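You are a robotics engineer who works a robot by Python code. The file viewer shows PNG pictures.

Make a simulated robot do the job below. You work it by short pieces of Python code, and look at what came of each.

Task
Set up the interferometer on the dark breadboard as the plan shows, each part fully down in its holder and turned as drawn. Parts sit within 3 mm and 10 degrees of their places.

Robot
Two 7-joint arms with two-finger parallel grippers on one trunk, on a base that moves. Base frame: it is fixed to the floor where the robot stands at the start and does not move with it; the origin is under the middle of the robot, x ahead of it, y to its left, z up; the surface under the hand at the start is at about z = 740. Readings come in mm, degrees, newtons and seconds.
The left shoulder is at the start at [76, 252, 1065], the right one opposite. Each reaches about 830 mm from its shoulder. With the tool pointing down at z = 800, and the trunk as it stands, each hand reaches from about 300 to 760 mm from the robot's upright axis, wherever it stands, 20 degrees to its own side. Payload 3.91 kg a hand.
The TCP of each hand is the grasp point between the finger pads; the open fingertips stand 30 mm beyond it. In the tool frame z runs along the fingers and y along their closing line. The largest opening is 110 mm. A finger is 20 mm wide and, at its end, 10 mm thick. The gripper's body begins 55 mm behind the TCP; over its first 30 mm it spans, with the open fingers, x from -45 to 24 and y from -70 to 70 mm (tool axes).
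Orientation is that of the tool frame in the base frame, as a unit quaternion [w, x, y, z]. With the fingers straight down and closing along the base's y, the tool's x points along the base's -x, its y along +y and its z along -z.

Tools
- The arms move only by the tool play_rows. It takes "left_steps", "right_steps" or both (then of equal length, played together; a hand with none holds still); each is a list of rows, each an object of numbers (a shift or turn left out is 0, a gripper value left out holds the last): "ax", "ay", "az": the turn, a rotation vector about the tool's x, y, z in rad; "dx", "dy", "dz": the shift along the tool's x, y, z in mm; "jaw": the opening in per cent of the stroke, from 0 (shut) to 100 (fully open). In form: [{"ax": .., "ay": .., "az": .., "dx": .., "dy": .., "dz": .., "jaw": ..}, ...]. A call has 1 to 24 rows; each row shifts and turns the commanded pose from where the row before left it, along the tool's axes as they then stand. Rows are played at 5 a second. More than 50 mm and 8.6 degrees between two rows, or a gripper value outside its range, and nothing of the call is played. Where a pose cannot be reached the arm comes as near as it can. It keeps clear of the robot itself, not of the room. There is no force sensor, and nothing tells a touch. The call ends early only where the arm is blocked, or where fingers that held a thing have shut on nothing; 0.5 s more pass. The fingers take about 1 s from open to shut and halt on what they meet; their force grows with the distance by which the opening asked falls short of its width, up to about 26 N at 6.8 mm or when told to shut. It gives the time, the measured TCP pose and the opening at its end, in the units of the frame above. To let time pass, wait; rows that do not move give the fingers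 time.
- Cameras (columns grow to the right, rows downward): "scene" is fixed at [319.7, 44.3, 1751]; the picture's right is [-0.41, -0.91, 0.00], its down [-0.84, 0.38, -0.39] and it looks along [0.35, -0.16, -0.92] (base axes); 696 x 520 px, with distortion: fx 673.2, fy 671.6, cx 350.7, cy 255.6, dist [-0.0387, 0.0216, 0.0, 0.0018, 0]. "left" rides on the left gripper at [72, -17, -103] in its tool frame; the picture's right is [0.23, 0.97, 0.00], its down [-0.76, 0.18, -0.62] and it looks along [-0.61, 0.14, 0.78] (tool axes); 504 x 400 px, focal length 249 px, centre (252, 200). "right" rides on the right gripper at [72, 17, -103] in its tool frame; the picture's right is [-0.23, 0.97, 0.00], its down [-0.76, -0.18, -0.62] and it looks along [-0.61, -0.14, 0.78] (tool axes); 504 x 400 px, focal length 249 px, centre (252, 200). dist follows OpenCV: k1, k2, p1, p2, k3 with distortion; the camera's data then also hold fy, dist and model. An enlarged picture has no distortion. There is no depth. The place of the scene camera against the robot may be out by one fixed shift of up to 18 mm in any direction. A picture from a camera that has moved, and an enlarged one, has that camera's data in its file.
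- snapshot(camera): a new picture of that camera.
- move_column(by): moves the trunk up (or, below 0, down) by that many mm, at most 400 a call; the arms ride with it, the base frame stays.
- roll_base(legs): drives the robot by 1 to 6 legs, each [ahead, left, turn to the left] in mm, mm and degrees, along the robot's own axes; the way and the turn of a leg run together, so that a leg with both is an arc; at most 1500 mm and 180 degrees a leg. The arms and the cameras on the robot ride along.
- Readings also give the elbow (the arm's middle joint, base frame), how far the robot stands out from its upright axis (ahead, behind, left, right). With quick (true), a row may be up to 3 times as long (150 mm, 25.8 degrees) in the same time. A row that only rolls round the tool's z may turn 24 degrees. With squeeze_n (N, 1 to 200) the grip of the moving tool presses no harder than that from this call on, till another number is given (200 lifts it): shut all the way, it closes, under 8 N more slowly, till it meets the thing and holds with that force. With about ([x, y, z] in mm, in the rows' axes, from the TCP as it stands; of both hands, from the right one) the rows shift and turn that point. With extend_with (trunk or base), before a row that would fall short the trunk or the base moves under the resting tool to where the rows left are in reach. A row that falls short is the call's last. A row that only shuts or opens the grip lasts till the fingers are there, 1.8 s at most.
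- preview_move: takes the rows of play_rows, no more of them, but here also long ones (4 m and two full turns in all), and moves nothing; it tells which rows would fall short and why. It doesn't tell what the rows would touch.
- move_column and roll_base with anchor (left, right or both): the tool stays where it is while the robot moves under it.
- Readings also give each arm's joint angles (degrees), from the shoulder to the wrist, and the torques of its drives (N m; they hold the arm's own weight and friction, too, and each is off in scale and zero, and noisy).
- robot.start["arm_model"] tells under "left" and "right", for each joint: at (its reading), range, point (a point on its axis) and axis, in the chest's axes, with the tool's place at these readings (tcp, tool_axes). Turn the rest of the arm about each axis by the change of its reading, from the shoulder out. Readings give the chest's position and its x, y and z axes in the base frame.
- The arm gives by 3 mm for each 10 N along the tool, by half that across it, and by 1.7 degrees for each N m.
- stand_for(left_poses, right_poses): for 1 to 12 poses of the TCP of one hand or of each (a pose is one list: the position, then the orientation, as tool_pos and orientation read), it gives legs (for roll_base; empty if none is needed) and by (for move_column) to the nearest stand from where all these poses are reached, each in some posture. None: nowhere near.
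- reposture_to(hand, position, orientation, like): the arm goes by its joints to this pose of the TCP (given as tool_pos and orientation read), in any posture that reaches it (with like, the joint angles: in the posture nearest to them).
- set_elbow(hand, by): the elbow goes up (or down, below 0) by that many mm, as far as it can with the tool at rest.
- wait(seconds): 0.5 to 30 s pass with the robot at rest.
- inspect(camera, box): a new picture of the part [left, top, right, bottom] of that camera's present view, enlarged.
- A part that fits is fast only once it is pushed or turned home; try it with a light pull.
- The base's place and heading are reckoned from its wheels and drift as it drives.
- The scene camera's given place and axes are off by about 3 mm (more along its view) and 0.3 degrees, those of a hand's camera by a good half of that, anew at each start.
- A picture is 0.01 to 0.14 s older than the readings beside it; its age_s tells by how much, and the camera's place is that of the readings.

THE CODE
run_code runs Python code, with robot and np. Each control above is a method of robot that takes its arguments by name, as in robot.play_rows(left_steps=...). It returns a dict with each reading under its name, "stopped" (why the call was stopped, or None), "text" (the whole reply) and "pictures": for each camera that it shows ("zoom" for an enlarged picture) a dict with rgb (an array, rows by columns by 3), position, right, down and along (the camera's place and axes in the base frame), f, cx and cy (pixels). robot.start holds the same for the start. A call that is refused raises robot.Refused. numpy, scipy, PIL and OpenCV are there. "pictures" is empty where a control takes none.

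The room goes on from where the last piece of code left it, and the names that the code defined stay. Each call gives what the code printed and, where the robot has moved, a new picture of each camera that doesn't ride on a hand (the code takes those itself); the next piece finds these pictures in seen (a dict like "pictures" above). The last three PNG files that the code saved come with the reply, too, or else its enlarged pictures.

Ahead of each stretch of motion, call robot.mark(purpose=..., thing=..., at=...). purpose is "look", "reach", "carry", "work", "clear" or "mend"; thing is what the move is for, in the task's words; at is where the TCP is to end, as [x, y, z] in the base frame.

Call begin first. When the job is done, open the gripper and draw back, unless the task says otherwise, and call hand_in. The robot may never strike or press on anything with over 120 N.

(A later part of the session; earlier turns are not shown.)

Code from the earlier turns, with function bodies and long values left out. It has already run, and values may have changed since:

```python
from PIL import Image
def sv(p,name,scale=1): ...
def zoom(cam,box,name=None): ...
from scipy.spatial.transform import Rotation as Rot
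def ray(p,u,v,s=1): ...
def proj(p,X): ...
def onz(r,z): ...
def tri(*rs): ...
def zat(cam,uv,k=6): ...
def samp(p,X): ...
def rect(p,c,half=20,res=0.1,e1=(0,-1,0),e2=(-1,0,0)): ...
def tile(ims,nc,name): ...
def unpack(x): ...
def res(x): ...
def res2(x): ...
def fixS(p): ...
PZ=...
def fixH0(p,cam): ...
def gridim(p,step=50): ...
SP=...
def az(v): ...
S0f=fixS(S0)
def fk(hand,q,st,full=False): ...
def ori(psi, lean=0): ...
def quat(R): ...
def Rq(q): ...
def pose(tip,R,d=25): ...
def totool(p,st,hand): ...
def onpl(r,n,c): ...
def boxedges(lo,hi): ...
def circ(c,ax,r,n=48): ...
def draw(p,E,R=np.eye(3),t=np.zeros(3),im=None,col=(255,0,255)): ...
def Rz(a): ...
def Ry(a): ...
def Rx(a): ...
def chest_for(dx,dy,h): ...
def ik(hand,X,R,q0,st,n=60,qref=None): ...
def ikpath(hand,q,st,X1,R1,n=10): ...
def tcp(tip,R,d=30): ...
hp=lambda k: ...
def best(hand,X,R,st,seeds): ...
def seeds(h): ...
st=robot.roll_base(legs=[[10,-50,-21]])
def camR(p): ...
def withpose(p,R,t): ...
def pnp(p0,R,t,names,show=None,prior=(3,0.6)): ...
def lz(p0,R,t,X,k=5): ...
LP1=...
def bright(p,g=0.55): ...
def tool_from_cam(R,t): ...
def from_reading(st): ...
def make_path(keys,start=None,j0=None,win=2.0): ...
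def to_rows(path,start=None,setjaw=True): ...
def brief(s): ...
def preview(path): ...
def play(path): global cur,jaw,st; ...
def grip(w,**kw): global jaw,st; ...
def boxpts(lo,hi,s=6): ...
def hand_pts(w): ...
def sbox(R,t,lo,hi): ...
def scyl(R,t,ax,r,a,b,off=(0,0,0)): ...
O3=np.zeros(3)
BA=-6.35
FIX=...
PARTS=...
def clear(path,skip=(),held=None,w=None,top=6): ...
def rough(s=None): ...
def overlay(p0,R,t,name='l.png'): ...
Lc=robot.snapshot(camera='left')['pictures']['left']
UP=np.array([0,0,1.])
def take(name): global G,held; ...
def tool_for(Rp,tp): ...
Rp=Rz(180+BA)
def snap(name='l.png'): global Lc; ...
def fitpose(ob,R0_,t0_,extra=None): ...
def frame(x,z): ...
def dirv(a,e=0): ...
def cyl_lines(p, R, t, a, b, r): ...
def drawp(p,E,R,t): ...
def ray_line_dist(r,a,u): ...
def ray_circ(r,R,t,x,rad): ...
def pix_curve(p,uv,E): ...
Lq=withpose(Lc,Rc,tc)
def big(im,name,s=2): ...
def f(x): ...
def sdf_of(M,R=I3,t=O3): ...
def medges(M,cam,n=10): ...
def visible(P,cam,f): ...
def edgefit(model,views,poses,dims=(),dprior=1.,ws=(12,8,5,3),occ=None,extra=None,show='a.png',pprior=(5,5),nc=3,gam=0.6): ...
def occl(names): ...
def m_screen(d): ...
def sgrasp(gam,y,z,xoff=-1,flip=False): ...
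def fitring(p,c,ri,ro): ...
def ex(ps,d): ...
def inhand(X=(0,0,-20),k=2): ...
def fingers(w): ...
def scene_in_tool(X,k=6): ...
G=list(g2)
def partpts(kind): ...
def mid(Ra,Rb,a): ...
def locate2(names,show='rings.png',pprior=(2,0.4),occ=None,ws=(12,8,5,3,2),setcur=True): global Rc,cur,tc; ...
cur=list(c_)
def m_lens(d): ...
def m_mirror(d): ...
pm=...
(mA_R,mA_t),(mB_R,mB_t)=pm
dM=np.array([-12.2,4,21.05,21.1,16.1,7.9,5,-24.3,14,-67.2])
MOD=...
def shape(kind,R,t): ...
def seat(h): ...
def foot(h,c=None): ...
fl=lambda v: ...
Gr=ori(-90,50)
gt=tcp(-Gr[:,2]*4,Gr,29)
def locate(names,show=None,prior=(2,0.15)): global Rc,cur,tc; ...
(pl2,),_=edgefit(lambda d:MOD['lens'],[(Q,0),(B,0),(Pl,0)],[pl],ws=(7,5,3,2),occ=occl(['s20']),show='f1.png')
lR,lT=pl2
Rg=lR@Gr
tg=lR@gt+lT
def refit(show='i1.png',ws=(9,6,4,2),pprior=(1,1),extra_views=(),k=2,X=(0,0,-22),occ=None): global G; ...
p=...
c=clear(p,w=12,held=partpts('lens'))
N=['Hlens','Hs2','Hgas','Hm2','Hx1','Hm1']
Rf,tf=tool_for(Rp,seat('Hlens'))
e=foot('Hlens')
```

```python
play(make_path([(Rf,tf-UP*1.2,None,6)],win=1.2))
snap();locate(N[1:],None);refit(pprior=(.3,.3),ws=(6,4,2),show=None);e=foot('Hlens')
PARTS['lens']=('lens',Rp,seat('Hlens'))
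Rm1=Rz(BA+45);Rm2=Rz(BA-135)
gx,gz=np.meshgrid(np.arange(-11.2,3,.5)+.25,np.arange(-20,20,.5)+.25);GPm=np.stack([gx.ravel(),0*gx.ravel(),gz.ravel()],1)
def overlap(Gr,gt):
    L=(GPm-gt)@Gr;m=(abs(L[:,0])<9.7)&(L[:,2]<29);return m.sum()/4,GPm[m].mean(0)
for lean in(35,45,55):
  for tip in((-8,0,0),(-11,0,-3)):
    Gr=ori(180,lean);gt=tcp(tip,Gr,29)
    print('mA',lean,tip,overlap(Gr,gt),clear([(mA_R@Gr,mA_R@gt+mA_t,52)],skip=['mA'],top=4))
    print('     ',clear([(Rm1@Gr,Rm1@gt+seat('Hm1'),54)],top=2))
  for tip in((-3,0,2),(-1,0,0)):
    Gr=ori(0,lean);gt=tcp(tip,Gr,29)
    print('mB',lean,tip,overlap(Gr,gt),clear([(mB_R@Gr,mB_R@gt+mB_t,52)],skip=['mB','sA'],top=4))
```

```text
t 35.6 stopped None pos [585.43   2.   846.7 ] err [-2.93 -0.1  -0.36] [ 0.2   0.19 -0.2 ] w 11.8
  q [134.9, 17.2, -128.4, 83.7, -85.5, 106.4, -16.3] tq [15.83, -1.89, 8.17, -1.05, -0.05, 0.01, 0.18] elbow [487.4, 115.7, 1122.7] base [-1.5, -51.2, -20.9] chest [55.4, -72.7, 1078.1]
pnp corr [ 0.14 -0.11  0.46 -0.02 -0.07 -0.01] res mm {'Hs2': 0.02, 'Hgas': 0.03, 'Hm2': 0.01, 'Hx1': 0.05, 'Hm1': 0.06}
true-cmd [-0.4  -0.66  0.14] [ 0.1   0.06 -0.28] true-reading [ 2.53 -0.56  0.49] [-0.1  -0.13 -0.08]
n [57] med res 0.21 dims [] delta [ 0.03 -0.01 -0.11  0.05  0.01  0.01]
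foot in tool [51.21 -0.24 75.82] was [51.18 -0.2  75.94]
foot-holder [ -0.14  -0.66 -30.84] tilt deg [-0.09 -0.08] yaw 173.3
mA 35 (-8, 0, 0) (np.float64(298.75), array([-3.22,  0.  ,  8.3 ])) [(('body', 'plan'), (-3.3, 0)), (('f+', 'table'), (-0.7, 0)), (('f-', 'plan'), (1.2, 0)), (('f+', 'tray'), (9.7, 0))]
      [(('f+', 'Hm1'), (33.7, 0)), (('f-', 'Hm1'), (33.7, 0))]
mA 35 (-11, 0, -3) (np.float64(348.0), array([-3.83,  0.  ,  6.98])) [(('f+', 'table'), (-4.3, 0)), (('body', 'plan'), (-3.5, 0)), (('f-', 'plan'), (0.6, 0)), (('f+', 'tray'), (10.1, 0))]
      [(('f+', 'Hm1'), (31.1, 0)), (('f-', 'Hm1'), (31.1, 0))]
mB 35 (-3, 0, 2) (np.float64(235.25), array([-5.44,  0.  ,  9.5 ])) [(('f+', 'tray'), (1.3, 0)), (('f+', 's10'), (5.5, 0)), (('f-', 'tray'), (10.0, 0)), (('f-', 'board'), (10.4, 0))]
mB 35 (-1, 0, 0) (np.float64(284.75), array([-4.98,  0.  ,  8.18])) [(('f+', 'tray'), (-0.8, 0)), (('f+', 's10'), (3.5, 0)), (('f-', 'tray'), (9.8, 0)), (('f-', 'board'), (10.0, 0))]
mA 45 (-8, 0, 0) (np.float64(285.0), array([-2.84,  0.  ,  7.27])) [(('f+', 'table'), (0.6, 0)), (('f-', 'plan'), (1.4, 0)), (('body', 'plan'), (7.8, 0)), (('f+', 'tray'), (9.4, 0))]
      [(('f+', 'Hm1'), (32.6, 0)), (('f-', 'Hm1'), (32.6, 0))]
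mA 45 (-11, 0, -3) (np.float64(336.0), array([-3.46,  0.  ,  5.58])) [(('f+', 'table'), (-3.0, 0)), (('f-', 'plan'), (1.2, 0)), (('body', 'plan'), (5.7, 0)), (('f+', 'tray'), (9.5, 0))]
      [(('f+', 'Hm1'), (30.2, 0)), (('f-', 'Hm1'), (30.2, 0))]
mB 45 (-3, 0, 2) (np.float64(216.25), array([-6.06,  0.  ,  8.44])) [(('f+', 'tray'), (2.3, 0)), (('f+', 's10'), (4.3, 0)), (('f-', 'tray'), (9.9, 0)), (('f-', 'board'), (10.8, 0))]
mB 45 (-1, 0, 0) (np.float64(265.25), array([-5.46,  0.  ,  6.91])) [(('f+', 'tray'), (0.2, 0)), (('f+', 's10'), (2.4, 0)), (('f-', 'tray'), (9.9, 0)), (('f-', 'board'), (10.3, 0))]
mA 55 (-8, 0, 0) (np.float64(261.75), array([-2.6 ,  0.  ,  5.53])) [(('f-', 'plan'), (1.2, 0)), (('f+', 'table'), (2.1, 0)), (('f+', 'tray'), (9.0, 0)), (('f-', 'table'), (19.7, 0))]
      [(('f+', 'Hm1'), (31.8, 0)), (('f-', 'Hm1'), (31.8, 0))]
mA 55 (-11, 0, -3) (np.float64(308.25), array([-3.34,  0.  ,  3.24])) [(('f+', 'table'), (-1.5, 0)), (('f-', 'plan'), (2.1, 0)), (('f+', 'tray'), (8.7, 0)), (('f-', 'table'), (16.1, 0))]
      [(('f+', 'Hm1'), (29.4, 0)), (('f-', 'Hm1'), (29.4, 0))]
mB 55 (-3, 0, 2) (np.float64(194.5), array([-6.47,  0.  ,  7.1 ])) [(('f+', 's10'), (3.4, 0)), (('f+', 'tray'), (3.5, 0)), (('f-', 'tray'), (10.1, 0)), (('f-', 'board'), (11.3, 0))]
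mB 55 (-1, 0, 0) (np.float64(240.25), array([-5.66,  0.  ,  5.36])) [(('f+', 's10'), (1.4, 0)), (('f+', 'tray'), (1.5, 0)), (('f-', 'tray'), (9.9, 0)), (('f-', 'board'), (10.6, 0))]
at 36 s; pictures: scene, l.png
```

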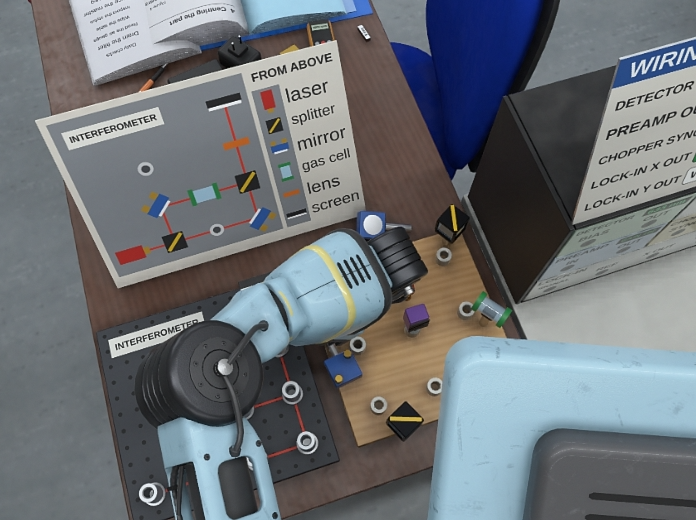

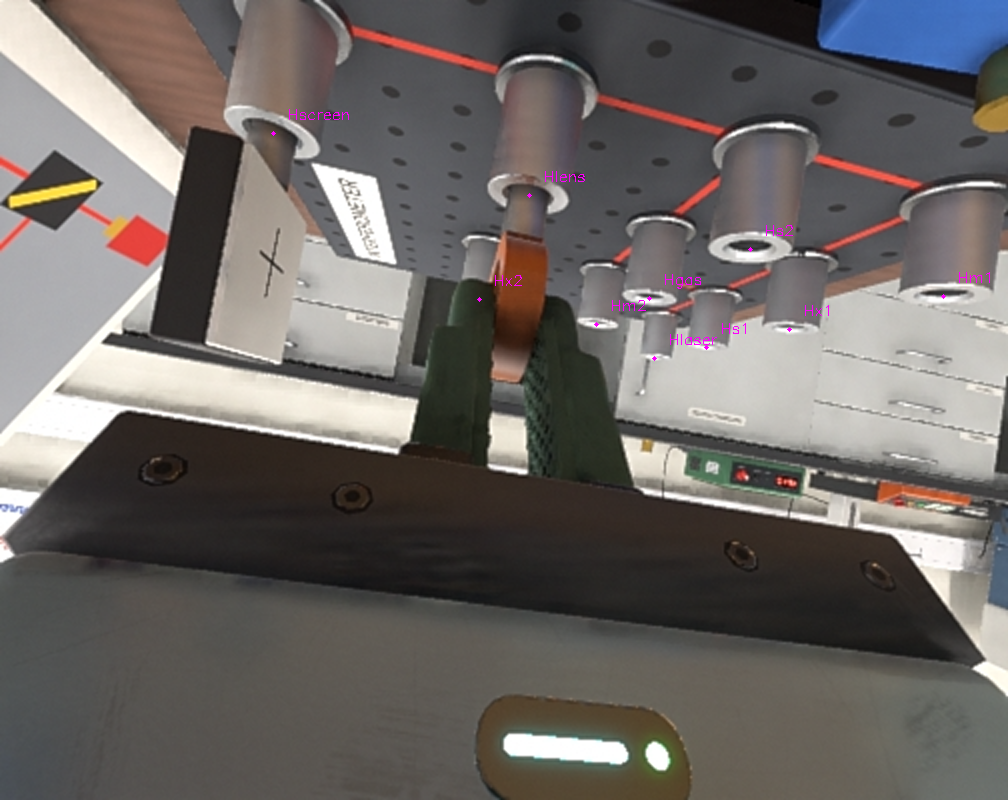

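```python
back=cur[1]+UP*34-cur[0][:,2]*15
robot.mark(purpose='clear',thing='lens',at=fl(back))
grip(25)
snap();locate(N[1:],None);refit(pprior=(.5,.5),ws=(6,4,2),show='i1.png');e=foot('Hlens')
Q=lz(Lc,Rc,tc,seat('Hscreen'),2.2);(q_,),_=edgefit(lambda d:MOD['screen'],[(Q,0)],[PARTS['screen'][1:]],ws=(7,5,3,2),occ=occl(['Hscreen']),show=None,pprior=(1,1))
PE=boxedges((0,0,0),(3,418,305));PR=Rz(-7.2)@Ry(29);PT=np.array([741.7,-191.4,740])
def dense(E):return [np.linspace(e[0],e[1],20)[i:i+2] for e in E for i in range(19)]
tile([draw(SP['mA'],dense(PE),PR,PT),draw(Lq,dense(PE),PR,PT),draw(LP1['mA'],dense(PE),PR,PT),draw(S0f,dense(PE),PR,PT)],2,'a.png')
```

```text
t 36.2 stopped None pos [585.93   1.89 846.4 ] err [-2.04  0.46 -0.79] [-0.37  0.26  0.04] w 25.9
  q [134.9, 17.4, -128.3, 83.9, -85.4, 106.1, -16.4] tq [18.1, -1.73, 8.38, -0.56, -0.24, 0.47, 0.24] elbow [485.3, 114.3, 1123.8] base [-1.5, -51.2, -20.9] chest [55.4, -72.8, 1078.1]
pnp corr [ 0.2   1.07 -1.03  0.03  0.08  0.11] res mm {'Hs2': 0.03, 'Hgas': 0.22, 'Hm2': 0.23, 'Hx1': 0.08, 'Hm1': 0.05}
true-cmd [-0.17  0.79 -1.46] [-0.42  0.29  0.08] true-reading [ 1.86  0.34 -0.67] [-0.05  0.02  0.04]
n [103] med res 0.27 dims [] delta [-1.17 -0.18 -0.68 -0.03  0.01 -0.16]
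foot in tool [50.05 -0.55 75.13] was [51.21 -0.24 75.82]
foot-holder [ -0.45  -0.31 -31.16] tilt deg [0.1  0.36] yaw 173.5
n [118] med res 0.34 dims [] delta [-1.17 -0.92 -0.7  -0.12  0.39  0.03]
at 36 s; pictures: scene, l.png, i1.png, a.png
```

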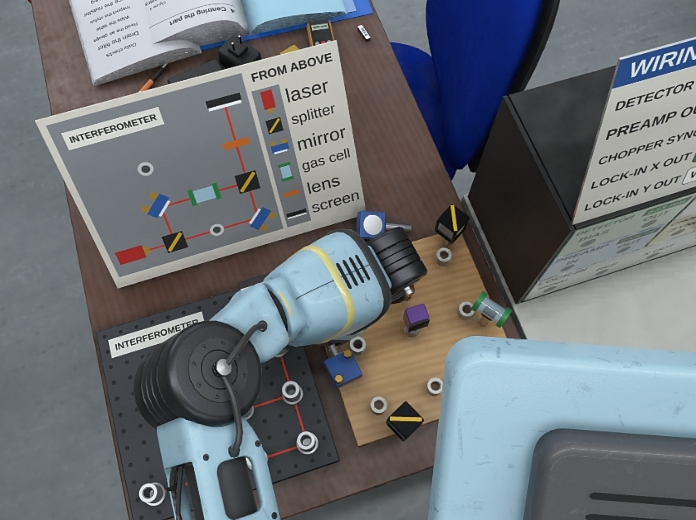

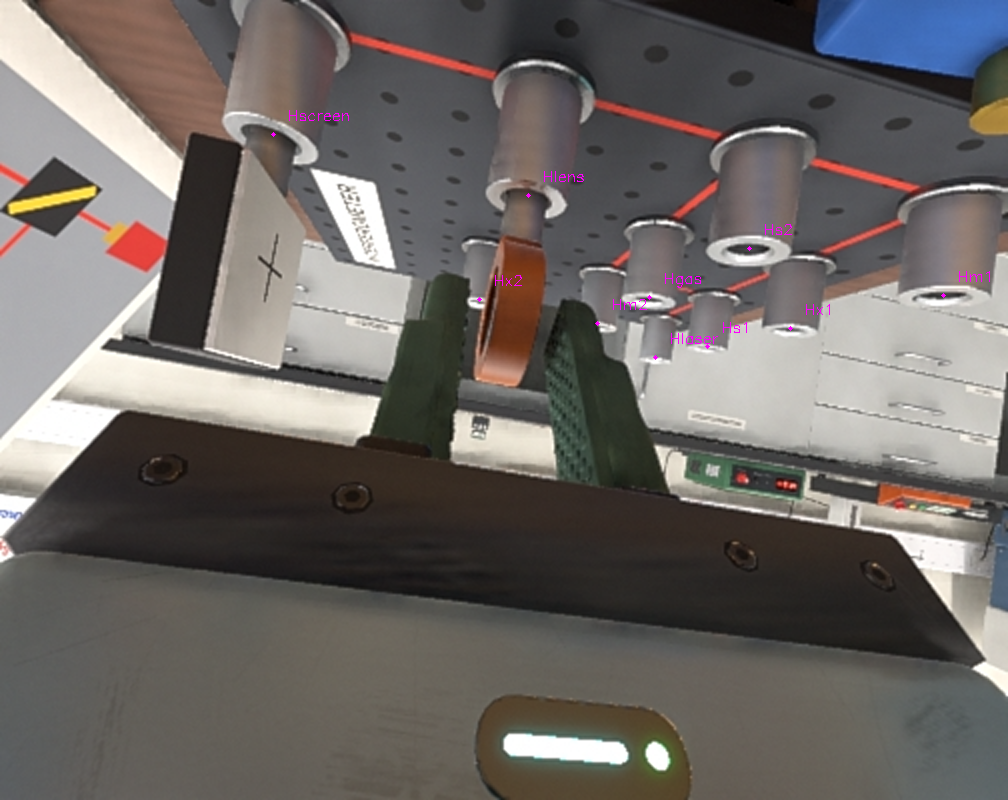

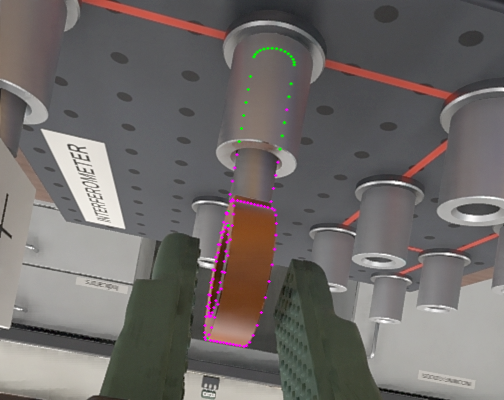

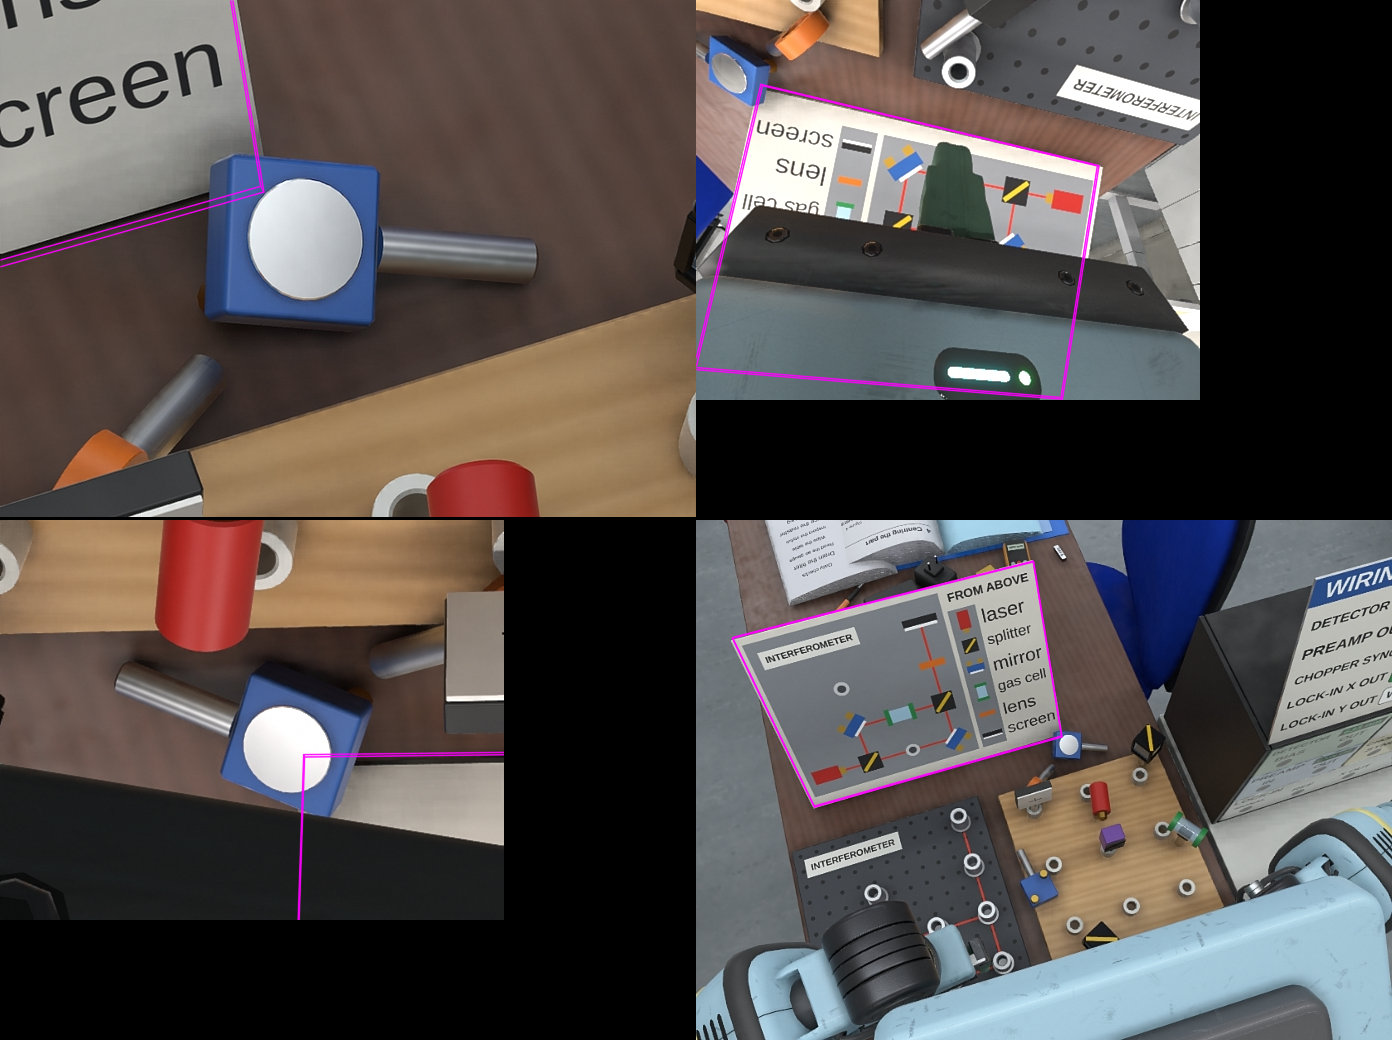

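```python
PZf=fixS(PZ);pp=[]
for a,b in(((304,407),(641,382)),((524,314),(307,361)),((553,355),(294,281)),((195,494),(812,333)),((190,427),(770,428))):
    X,e=tri(ray(PZf,*a),ray(Lq,*b,2));pp.append(X);print(X,e,PR.T@(X-PT))
off=np.mean([(PR.T@(X-PT))[0] for X in pp])
print([PR.T@(onpl(ray(SP['mA'],*uv),PR[:,0],PT@PR[:,0]+off)-PT) for uv in((238,0),(262,155),(205,194),(0,251))],[PR.T@(onpl(ray(LP1['mA'],*uv),PR[:,0],PT@PR[:,0]+off)-PT) for uv in((360,245),(500,242))])
```

```text
[803.8  110.7  792.17] [0.18 0.18] [ -4.52 307.5   57.15]
[796.32 -85.88 813.82] [0.95 0.95] [  0.04 111.54  84.42]
[767.34 -96.67 781.17] [0.07 0.07] [-8.1  97.2  42.59]
[790.49 223.61 744.61] [0.29 0.29] [ -5.39 417.86   2.28]
[819.09 199.52 804.  ] [0.37 0.37] [ -6.73 397.54  69.45]
[array([-4.94, -0.46, 67.34]), array([-4.94, -0.21, 16.07]), array([-4.94, 17.33,  8.58]), array([-4.94, 76.22,  8.92])] [array([-4.94, 22.16,  5.93]), array([-4.94, 75.44,  5.37])]
at 36 s; pictures: none, as the robot has not moved
```

```python
FIX['plan']=sbox(PR,PT,(0,-1.5,0),(8,419,305))
Gr=ori(180,49);gt=tcp((-6.5,0,0),Gr,29);Rg=mA_R@Gr;tg=mA_R@gt+mA_t;pre=tg-Rg[:,2]*40
p=make_path([(cur[0],back,25,18),(mid(cur[0],Rg,.5),(back+pre)/2+UP*45,38,30),(Rg,pre-Rg[:,2]*35,50,30),(Rg,pre,50,20)],win=1.6)
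c=clear(p);print(len(p),preview(p+[(Rg,tg,0)]),c,clear([(Rg,tg,49)]))
assert c[0][1][0]>4
robot.mark(purpose='reach',thing='mirror',at=fl(tg));play(p);snap()
```

```text
16 every row is in reach [(('f-', 'lens'), (6.0, 0)), (('f+', 'lens'), (6.8, 0)), (('cam', 'laser'), (14.6, 0)), (('f+', 'mA'), (17.7, 15)), (('f-', 'mA'), (17.7, 15)), (('f-', 'plan'), (23.0, 15))] [(('f-', 'plan'), (2.3, 0)), (('f+', 'table'), (3.0, 0)), (('f+', 'mA'), (3.4, 0)), (('f-', 'mA'), (3.4, 0)), (('f+', 'tray'), (10.3, 0)), (('body', 'plan'), (13.8, 0))]
t 39.9 stopped None pos [ 710.92 -153.21  819.6 ] err [-1.92  0.35  1.47] [ 0.19 -0.41  0.11] w 49.5
  q [116.7, 26.9, -95.6, 58.8, -73.7, 56.7, -73.0] tq [19.35, -1.88, 9.64, 0.51, 0.29, -0.38, 0.3] elbow [494.6, 166.1, 1036.5] base [-1.5, -51.2, -20.9] chest [55.5, -72.7, 1077.8]
at 40 s; pictures: scene, l.png
```

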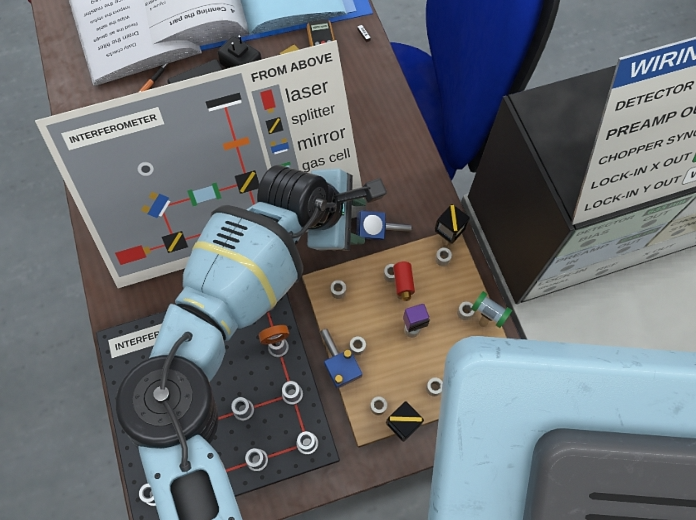

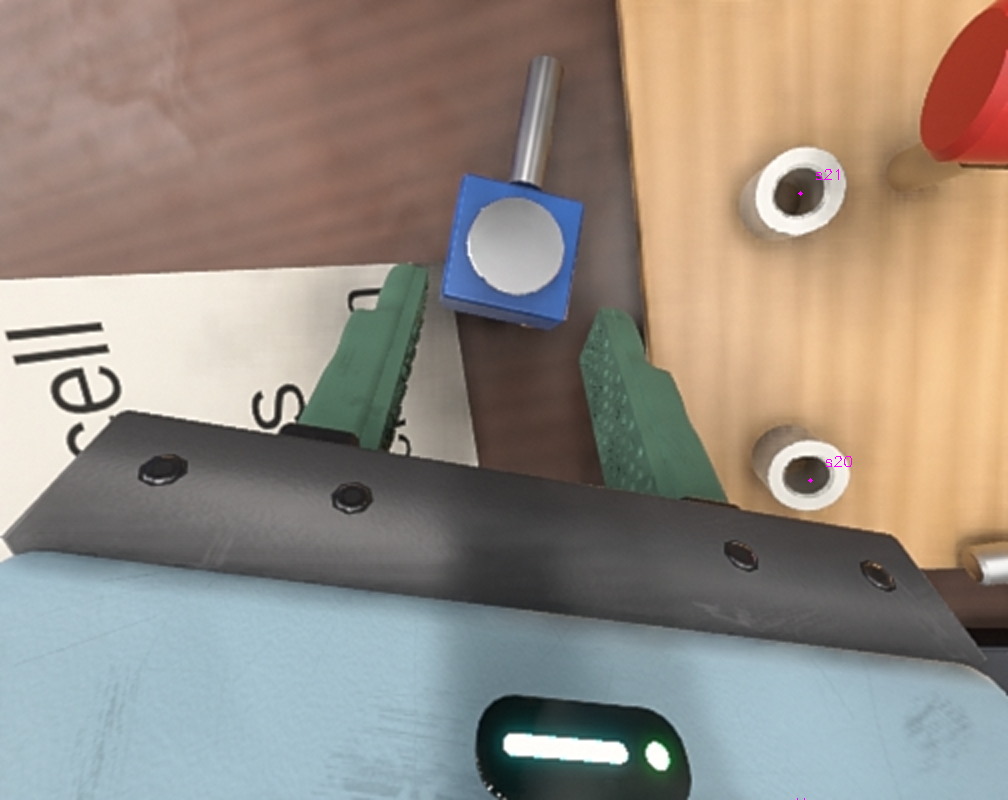

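```python
locate(['s21','s20'],'r0.png')
Q=lz(Lc,Rc,tc,mA_t-20*mA_R[:,2],2.4);QmA=Q
pm2,dM2=edgefit(m_mirror,[(Q,0),(SP['mA'],0),(LP1['mA'],0),(SP['mB'],1),(LP1['mB'],1)],pm,dM,dprior=.5,ws=(7,5,3,2),occ=occl(['s10']),show='f1.png')
Lw=withpose(Lc,Rc,tc)
for off in(-2,0,2):print(off,[PR.T@(onpl(ray(Lw,*uv,2),PR[:,0],PT@PR[:,0]+off)-PT) for uv in((458,320),(478,465),(380,265),(0,278))],[PR.T@(onpl(ray(LP1['mA'],*uv),PR[:,0],PT@PR[:,0]+off)-PT) for uv in((360,245),)])
print(pm2[0]);sv(Q,'a.png',1.5)
```

```text
pnp corr [0.1  1.02 2.18 0.07 0.   0.13] res mm {'s21': 0.09, 's20': 0.09}
true-cmd [-0.    0.9   2.83] [ 0.18 -0.47  0.17] true-reading [1.92 0.56 1.36] [-0.01 -0.06  0.06]
n [136, 159, 161, 176, 189] med res 0.35 dims [-12.74   3.87  21.03  21.32  16.32   7.8    5.02 -24.46  14.03 -67.59] delta [ 0.08 -0.06 -0.07 -0.25 -0.1  -0.11 -0.03 -0.01  0.19 -0.02  0.05  0.03]
-2 [array([-2.  , 21.89,  5.52]), array([-2.  , 83.92,  5.53]), array([-2.  , -0.7 , 39.24]), array([ -2.  ,  -0.35, 134.92])] [array([-2.  , 21.92,  5.02])]
0 [array([ 0.  , 21.95,  3.58]), array([-0.  , 84.82,  3.59]), array([-0.  , -0.94, 37.76]), array([ -0.  ,  -0.59, 134.74])] [array([-0.  , 21.76,  4.4 ])]
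2 [array([ 2.  , 22.01,  1.64]), array([ 2.  , 85.72,  1.65]), array([ 2.  , -1.19, 36.28]), array([  2.  ,  -0.83, 134.55])] [array([ 2.  , 21.6 ,  3.78])]
(array([[-0.38,  0.86,  0.35],
       [-0.14, -0.43,  0.89],
       [ 0.91,  0.29,  0.28]]), array([ 714.23, -187.29,  763.38]))
at 40 s; pictures: r0.png, a.png
```

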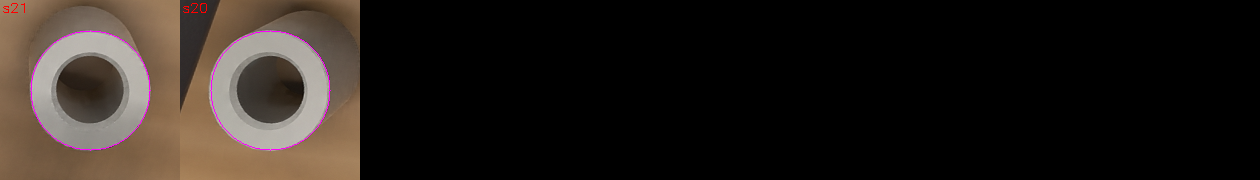

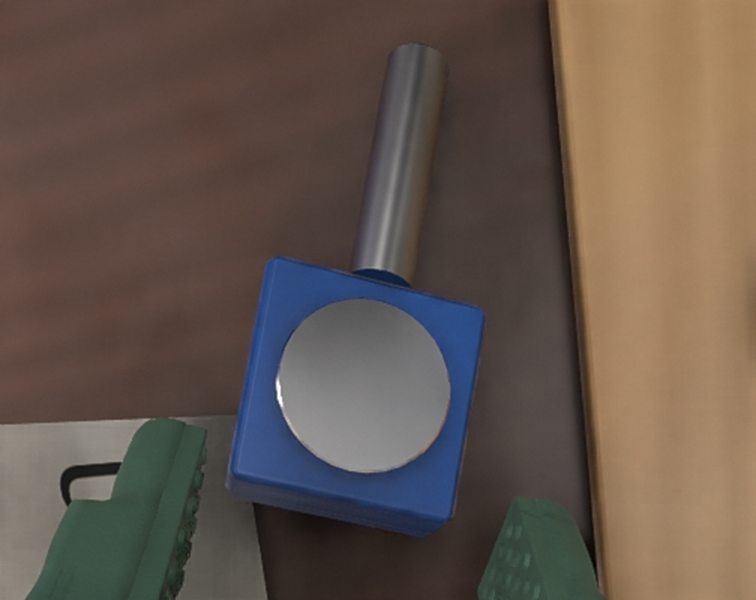

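```python
FIX['plan']=sbox(PR,PT,(-1.2,-1,0),(8,419,305));(mA_R,mA_t),(mB_R,mB_t)=pm2
dM=np.array([-12.4,3.9,21.03,21.2,16.2,7.8,5,-24.4,14,-67.4]);MOD['mirror']=m_mirror(dM)
PARTS['mA']=('mirror',mA_R,mA_t);PARTS['mB']=('mirror',mB_R,mB_t)
gt=tcp((-6.5,-0.9,0),Gr,29);Rg=mA_R@Gr;tg=mA_R@gt+mA_t
p=make_path([(Rg,tg-Rg[:,2]*28,None,14),(Rg,tg,None,12)],win=1.2);print(clear(p,w=49.5))
play(p);snap(); locate(['s21'],None)
print(Rg.T@(cur[1]-tg))
grip(0);take('mA');refit('i0.png')
assert 40<st['left_gripper_width']<43.5
Rf,tf=tool_for(Rm1,seat('Hm1'));robot.mark(purpose='carry',thing='mirror',at=fl(tf))
play(make_path([(cur[0],cur[1]+UP*22+[-5,0,0],None,12)],win=1.1));refit()
```

```text
[(('f-', 'plan'), (1.5, 4)), (('f+', 'table'), (2.4, 4)), (('f-', 'mA'), (2.8, 2)), (('f+', 'mA'), (4.6, 2)), (('f+', 'tray'), (9.3, 4)), (('body', 'plan'), (13.1, 4))]
t 41.2 stopped None pos [ 713.48 -172.63  781.4 ] err [-0.84 -0.51 -1.19] [0.43 0.35 0.11] w 49.5
  q [112.5, 21.5, -94.8, 50.4, -73.0, 55.2, -76.9] tq [19.82, -2.08, 8.43, 0.82, 0.27, -0.38, 0.28] elbow [490.6, 132.5, 1013.8] base [-1.5, -51.2, -20.9] chest [55.5, -72.8, 1077.8]
pnp corr [ 0.07  0.15 -0.02  0.   -0.   -0.  ] res mm {'s21': 0.0}
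true-cmd [ 0.55 -0.6  -0.72] [0.35 0.29 0.04] true-reading [ 1.39 -0.09  0.47] [-0.08 -0.06 -0.07]
[-0.1  -0.52  0.95]
t 42.2 stopped None pos [ 713.88 -173.43  781.  ] err [-1.   -0.71 -0.87] [-0.13 -0.07 -0.  ] w 43.8
  q [112.5, 21.4, -94.7, 50.1, -73.0, 55.2, -77.1] tq [19.63, -2.13, 9.04, 0.82, 0.5, -0.36, 0.26] elbow [489.3, 131.7, 1012.2] base [-1.5, -51.2, -20.9] chest [55.5, -72.8, 1077.8]
n [141] med res 0.35 dims [] delta [ 0.87  0.62 -0.48 -0.53 -0.4   0.34]
foot in tool [55.71  0.64 66.79] was [55.15 -0.68 66.92]
Traceback (most recent call last):
  File "code52", line 10, in <module>
    assert 40<st['left_gripper_width']<43.5
           ^^^^^^^^^^^^^^^^^^^^^^^^^^^^^^^^
AssertionError
at 42 s; pictures: scene, l.png, i0.png
```

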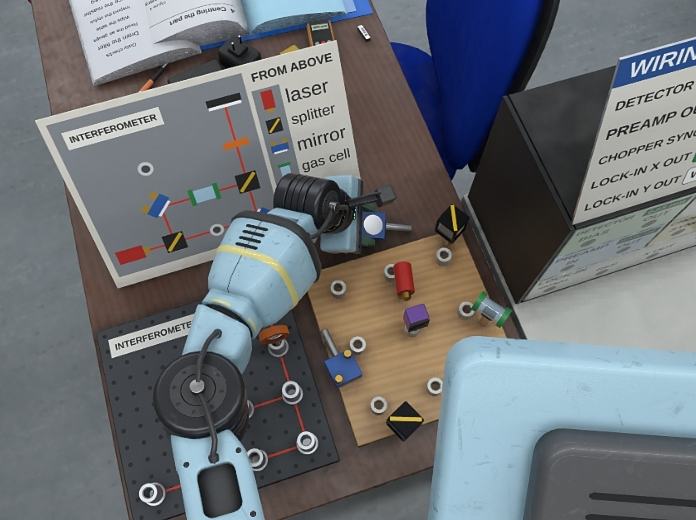

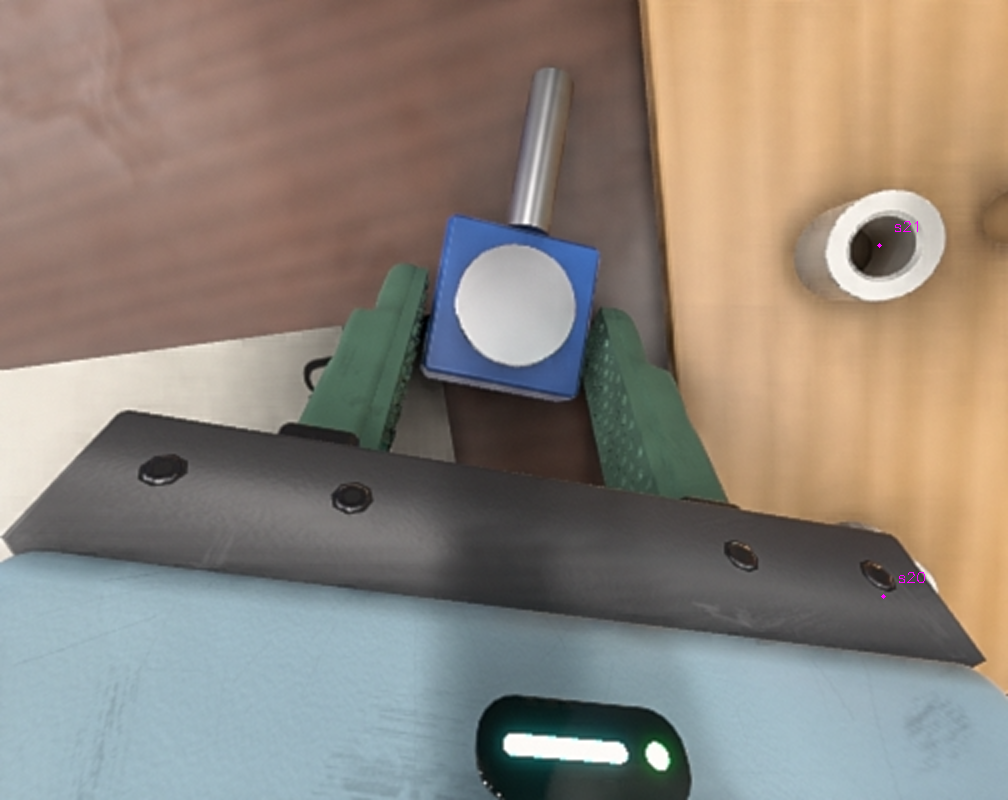

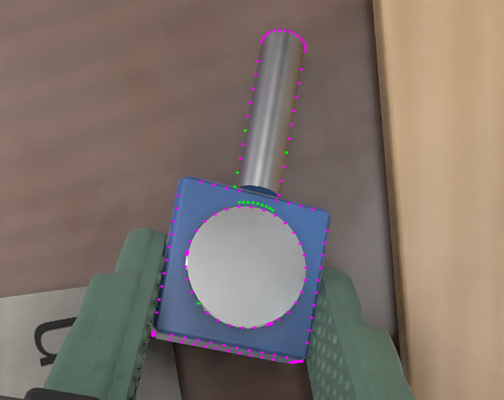

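```python
Ia=inhand((0,0,-15),2.2)
Rf,tf=tool_for(Rm1,seat('Hm1'));robot.mark(purpose='carry',thing='mirror',at=fl(tf))
play(make_path([(cur[0],cur[1]+UP*25+[-6,0,0],None,13)],win=1.1));refit()
Ib=inhand((0,0,-15),2.2);tile([bright(Ia,.7)['rgb'],bright(Ib,.7)['rgb']],2,'a.png')
```

```text
t 43.4 stopped None pos [ 706.59 -171.68  806.5 ] err [-2.28  1.04 -0.37] [ 0.05 -0.06  0.2 ] w 43.8
  q [116.1, 23.8, -97.1, 55.9, -72.2, 55.3, -73.2] tq [20.99, -1.86, 10.05, 0.56, 0.54, -0.36, 0.23] elbow [492.6, 145.2, 1030.1] base [-1.5, -51.2, -20.9] chest [56.2, -72.5, 1077.8]
n [156] med res 0.47 dims [] delta [ 0.62 -0.37 -0.88  0.74 -0.75  1.14]
foot in tool [55.73  0.7  66.57] was [55.71  0.64 66.79]
at 43 s; pictures: scene, i1.png, a.png
```

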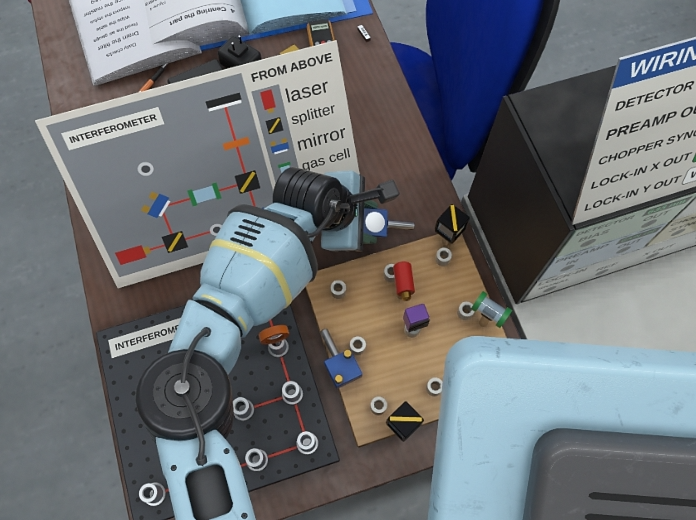

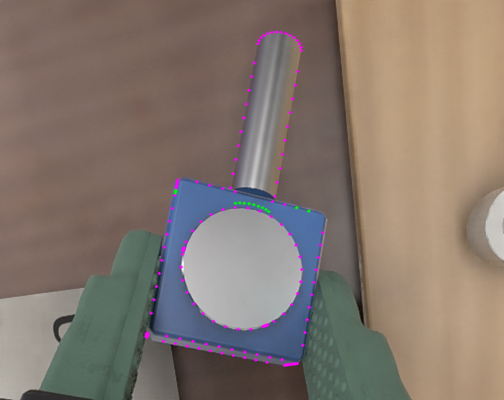

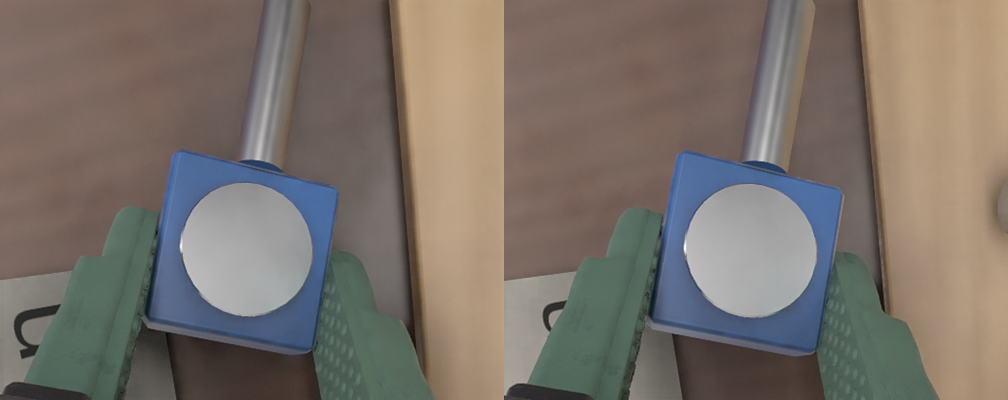

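```python
def bev(lo,hi,b):
    lo=np.array(lo,float);hi=np.array(hi,float);return [('b',lo+b*(1-e),hi-b*(1-e)) for e in np.eye(3)]
def m_mirror(d):return bev((d[0],-d[2],-d[3]),(d[1],d[2],d[3]),d[10])+[('c',0,d[4],3,d[5]),('c',0,d[6],d[7],0,(0,d[8],-d[8])),('c',0,d[6],d[7],0,(0,-d[8],d[8])),('c',2,6.35,d[9],-18)]
snap();locate(['s21'],None)
Sx=scene_in_tool(cur[0]@(G[1]-20*G[0][:,2])+cur[1]);I=inhand((0,0,-22),2)
G0=[Gr,gt];G0=[Gr.T,-Gr.T@gt+[0.5,0.9,-0.7]]
def ex(ps,d):
    R,t=ps[2];return np.r_[(d[2]-22)*30,(d[3]-22)*10,np.degrees(R[1,[0,2]])*8]
pm3,dM=edgefit(m_mirror,[(I,2),(Sx,2),(QmA,0),(SP['mA'],0),(LP1['mA'],0),(SP['mB'],1),(LP1['mB'],1)],list(pm2)+[G0],[-12,4,22,22,16.2,7.8,5,-24.4,14,-67.3,1.3],dprior=.5,ws=(6,4,3,2),occ=lambda X:np.minimum(fingers(44)(X),FIX['s10'](X)),extra=ex,show='f1.png')
print(pm3[2],pm3[2][1]-67*pm3[2][0][:,2]);Image.open('f1.png').crop((0,0,2088,517)).save('a.png')
```

```text
pnp corr [-0.36  0.82  0.16  0.01  0.01 -0.  ] res mm {'s21': 0.0}
true-cmd [-0.62  0.87 -0.13] [-0.02 -0.12  0.13] true-reading [ 1.67 -0.18  0.24] [-0.07 -0.05 -0.07]
n [214, 135, 250, 238, 225, 266, 258] med res 0.37 dims [-12.86   4.17  21.98  21.82  16.19   6.79   5.   -24.68  14.01 -67.08   1.13] delta [-0.17 -0.49  0.51 -0.25 -1.61 -0.56  0.3   0.16 -0.21  0.38 -0.77 -0.1   1.02  0.26 -0.72 -0.04 -0.47  0.05]
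(array([[ 0.66,  0.  , -0.75],
       [ 0.  , -1.  , -0.  ],
       [-0.75,  0.  , -0.66]]), array([ 5.78,  0.26, 22.68])) [55.99  0.33 67.05]
at 43 s; pictures: l.png
```

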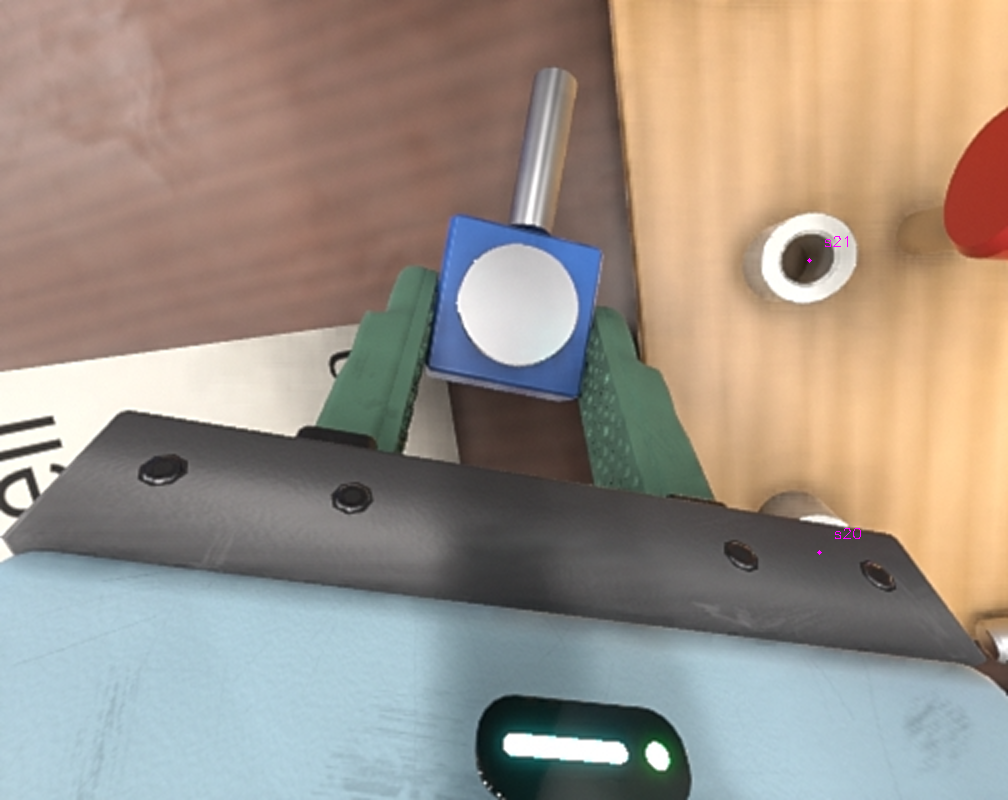

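```python
MOD['mirror']=m_mirror(dM);G=list(pm3[2]);mB_R,mB_t=pm3[1];PARTS['mB']=('mirror',mB_R,mB_t)
Rf,tf=tool_for(Rm1,seat('Hm1'))
def swing(a,b):
    v=np.cross(a,b);n=np.linalg.norm(v);return v/n*np.arctan2(n,a@b) if n>1e-9 else O3
def twistmid(Ra,Rb,a,sign):
    sw=swing(Ra[:,2],Rb[:,2]);M=(Rot.from_rotvec(sw).as_matrix()@Ra).T@Rb;tw=az(M[:,0])
    if sign and np.sign(tw)!=sign:tw+=360*sign
    return Rot.from_rotvec(sw*a).as_matrix()@Ra@Rz(tw*a)
p=make_path([(twistmid(cur[0],Rf,.12,-1),np.array([685,-150,905.]),None,32),(twistmid(cur[0],Rf,.4,-1),np.array([610,-80,975.]),None,32),(twistmid(cur[0],Rf,.8,-1),np.array([500,25,960.]),None,32),(Rf,tf+UP*58,None,25),(Rf,tf+UP*38,None,14)],win=1.8)
c=clear(p,w=44,held=partpts('mirror'));print(len(p),preview(p[1::2]+[(Rf,tf,0)]),c)
```

```text
26 every row is in reach [(('part', 'Hm1'), (9.0, 25)), (('f+', 'tray'), (24.9, 0)), (('part', 'tray'), (25.7, 0)), (('f-', 'plan'), (25.8, 0)), (('part', 'plan'), (31.8, 0)), (('part', 'table'), (32.7, 0))]
at 43 s; pictures: scene
```

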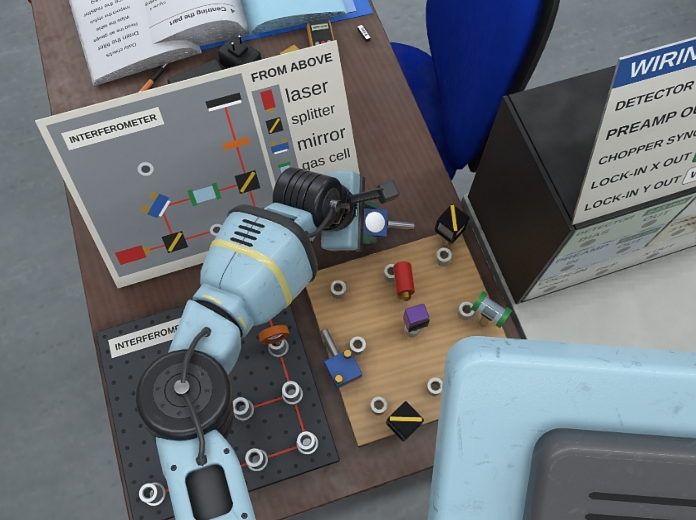

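```python
p=make_path([(twistmid(cur[0],Rf,.15,-1),np.array([685,-150,900.]),None,34),(twistmid(cur[0],Rf,.45,-1),np.array([610,-80,965.]),None,34),(twistmid(cur[0],Rf,.85,-1),np.array([500,25,945.]),None,34),(Rf,tf+UP*54,None,28),(Rf,tf+UP*38,None,16)],win=1.5)
c=clear(p,w=44,held=partpts('mirror'));print(len(p),preview(p[1::2]+[(Rf,tf,0)]),c)
assert c[1][1][0]>18
play(p);snap()
```

```text
24 every row is in reach [(('part', 'Hm1'), (9.0, 23)), (('f+', 'tray'), (26.1, 0)), (('f-', 'plan'), (26.9, 0)), (('part', 'tray'), (26.9, 0)), (('part', 'plan'), (32.8, 0)), (('part', 'table'), (34.5, 0))]
t 48.6 stopped None pos [452.29  52.25 884.8 ] err [0.3  0.3  0.41] [-0.29  0.07 -0.27] w 43.8
  q [138.7, 69.6, -120.4, 112.3, -39.1, 71.5, 84.8] tq [11.05, -5.12, 10.75, 0.89, 1.22, 0.05, 0.29] elbow [399.4, 390.8, 1094.2] base [-1.5, -51.2, -20.9] chest [56.1, -72.4, 1078.3]
at 49 s; pictures: scene, l.png
```

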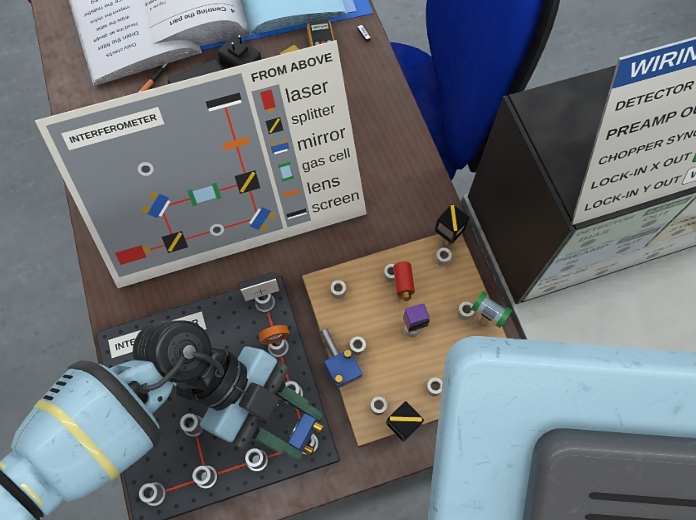

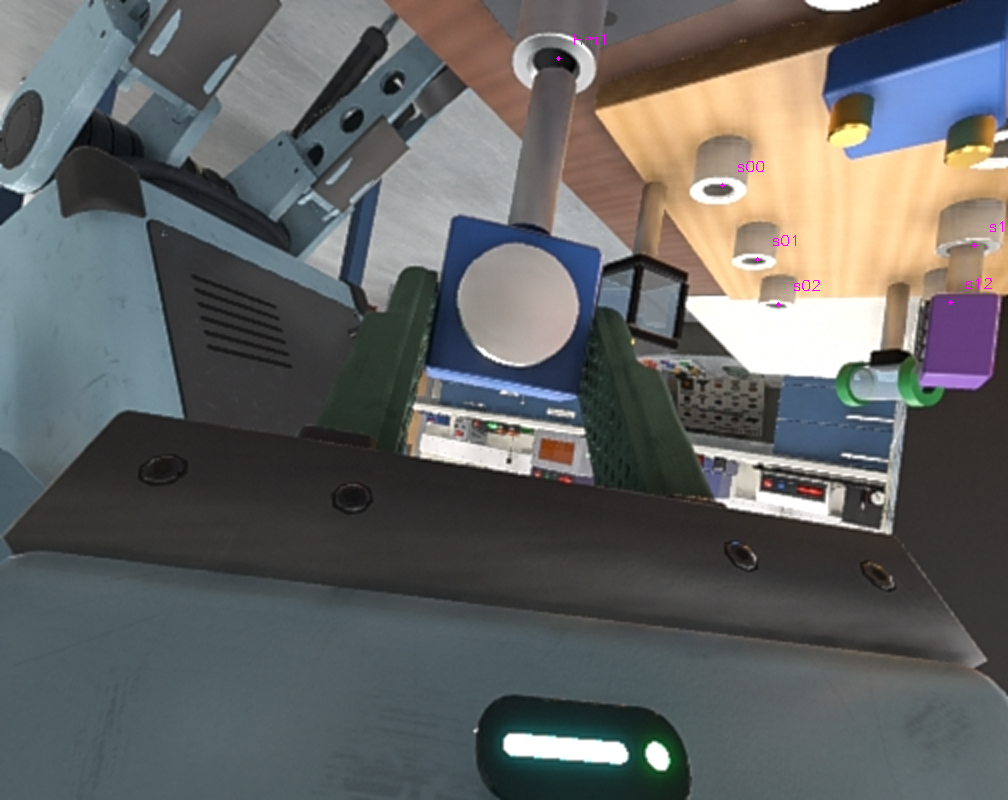

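```python
N=['Hm1','s00','s01','s02'];locate(N,'r0.png');foot('Hm1')
Sx=scene_in_tool(cur[0]@G[1]+cur[1]);refit(pprior=(.3,.3),ws=(5,3,2),extra_views=[Sx]);e=foot('Hm1')
SideA=lz(Lc,Rc,tc,(404,-88,798),3.5);SideG=lz(Lc,Rc,tc,(495,-274,798),5);SideB=lz(Lc,Rc,tc,(515,-45,772),3.5)
tile([bright(v,.7)['rgb'] for v in(SideA,SideG,SideB)],3,'a.png')
```

```text
pnp corr [-13.    -1.37 -18.39  -2.42   0.17   2.63] res mm {'Hm1': 1.22, 's00': 0.91, 's01': 6.58, 's02': 0.49}
true-cmd [ -7.71  -6.07 -14.11] [-2.79  0.17  2.29] true-reading [ -8.01  -6.37 -14.52] [-2.5   0.1   2.56]
foot-holder [ -7.53 -10.67  -5.55] tilt deg [0.11 2.79] yaw 40.9
n [204, 61] med res 0.35 dims [] delta [-0.02  0.13  0.16 -0.05  0.25  0.06]
foot in tool [56.16  0.56 66.98] was [55.99  0.33 67.05]
foot-holder [ -7.26 -10.74  -5.64] tilt deg [-0.13  2.69] yaw 40.9
at 49 s; pictures: r0.png, i1.png, a.png
```

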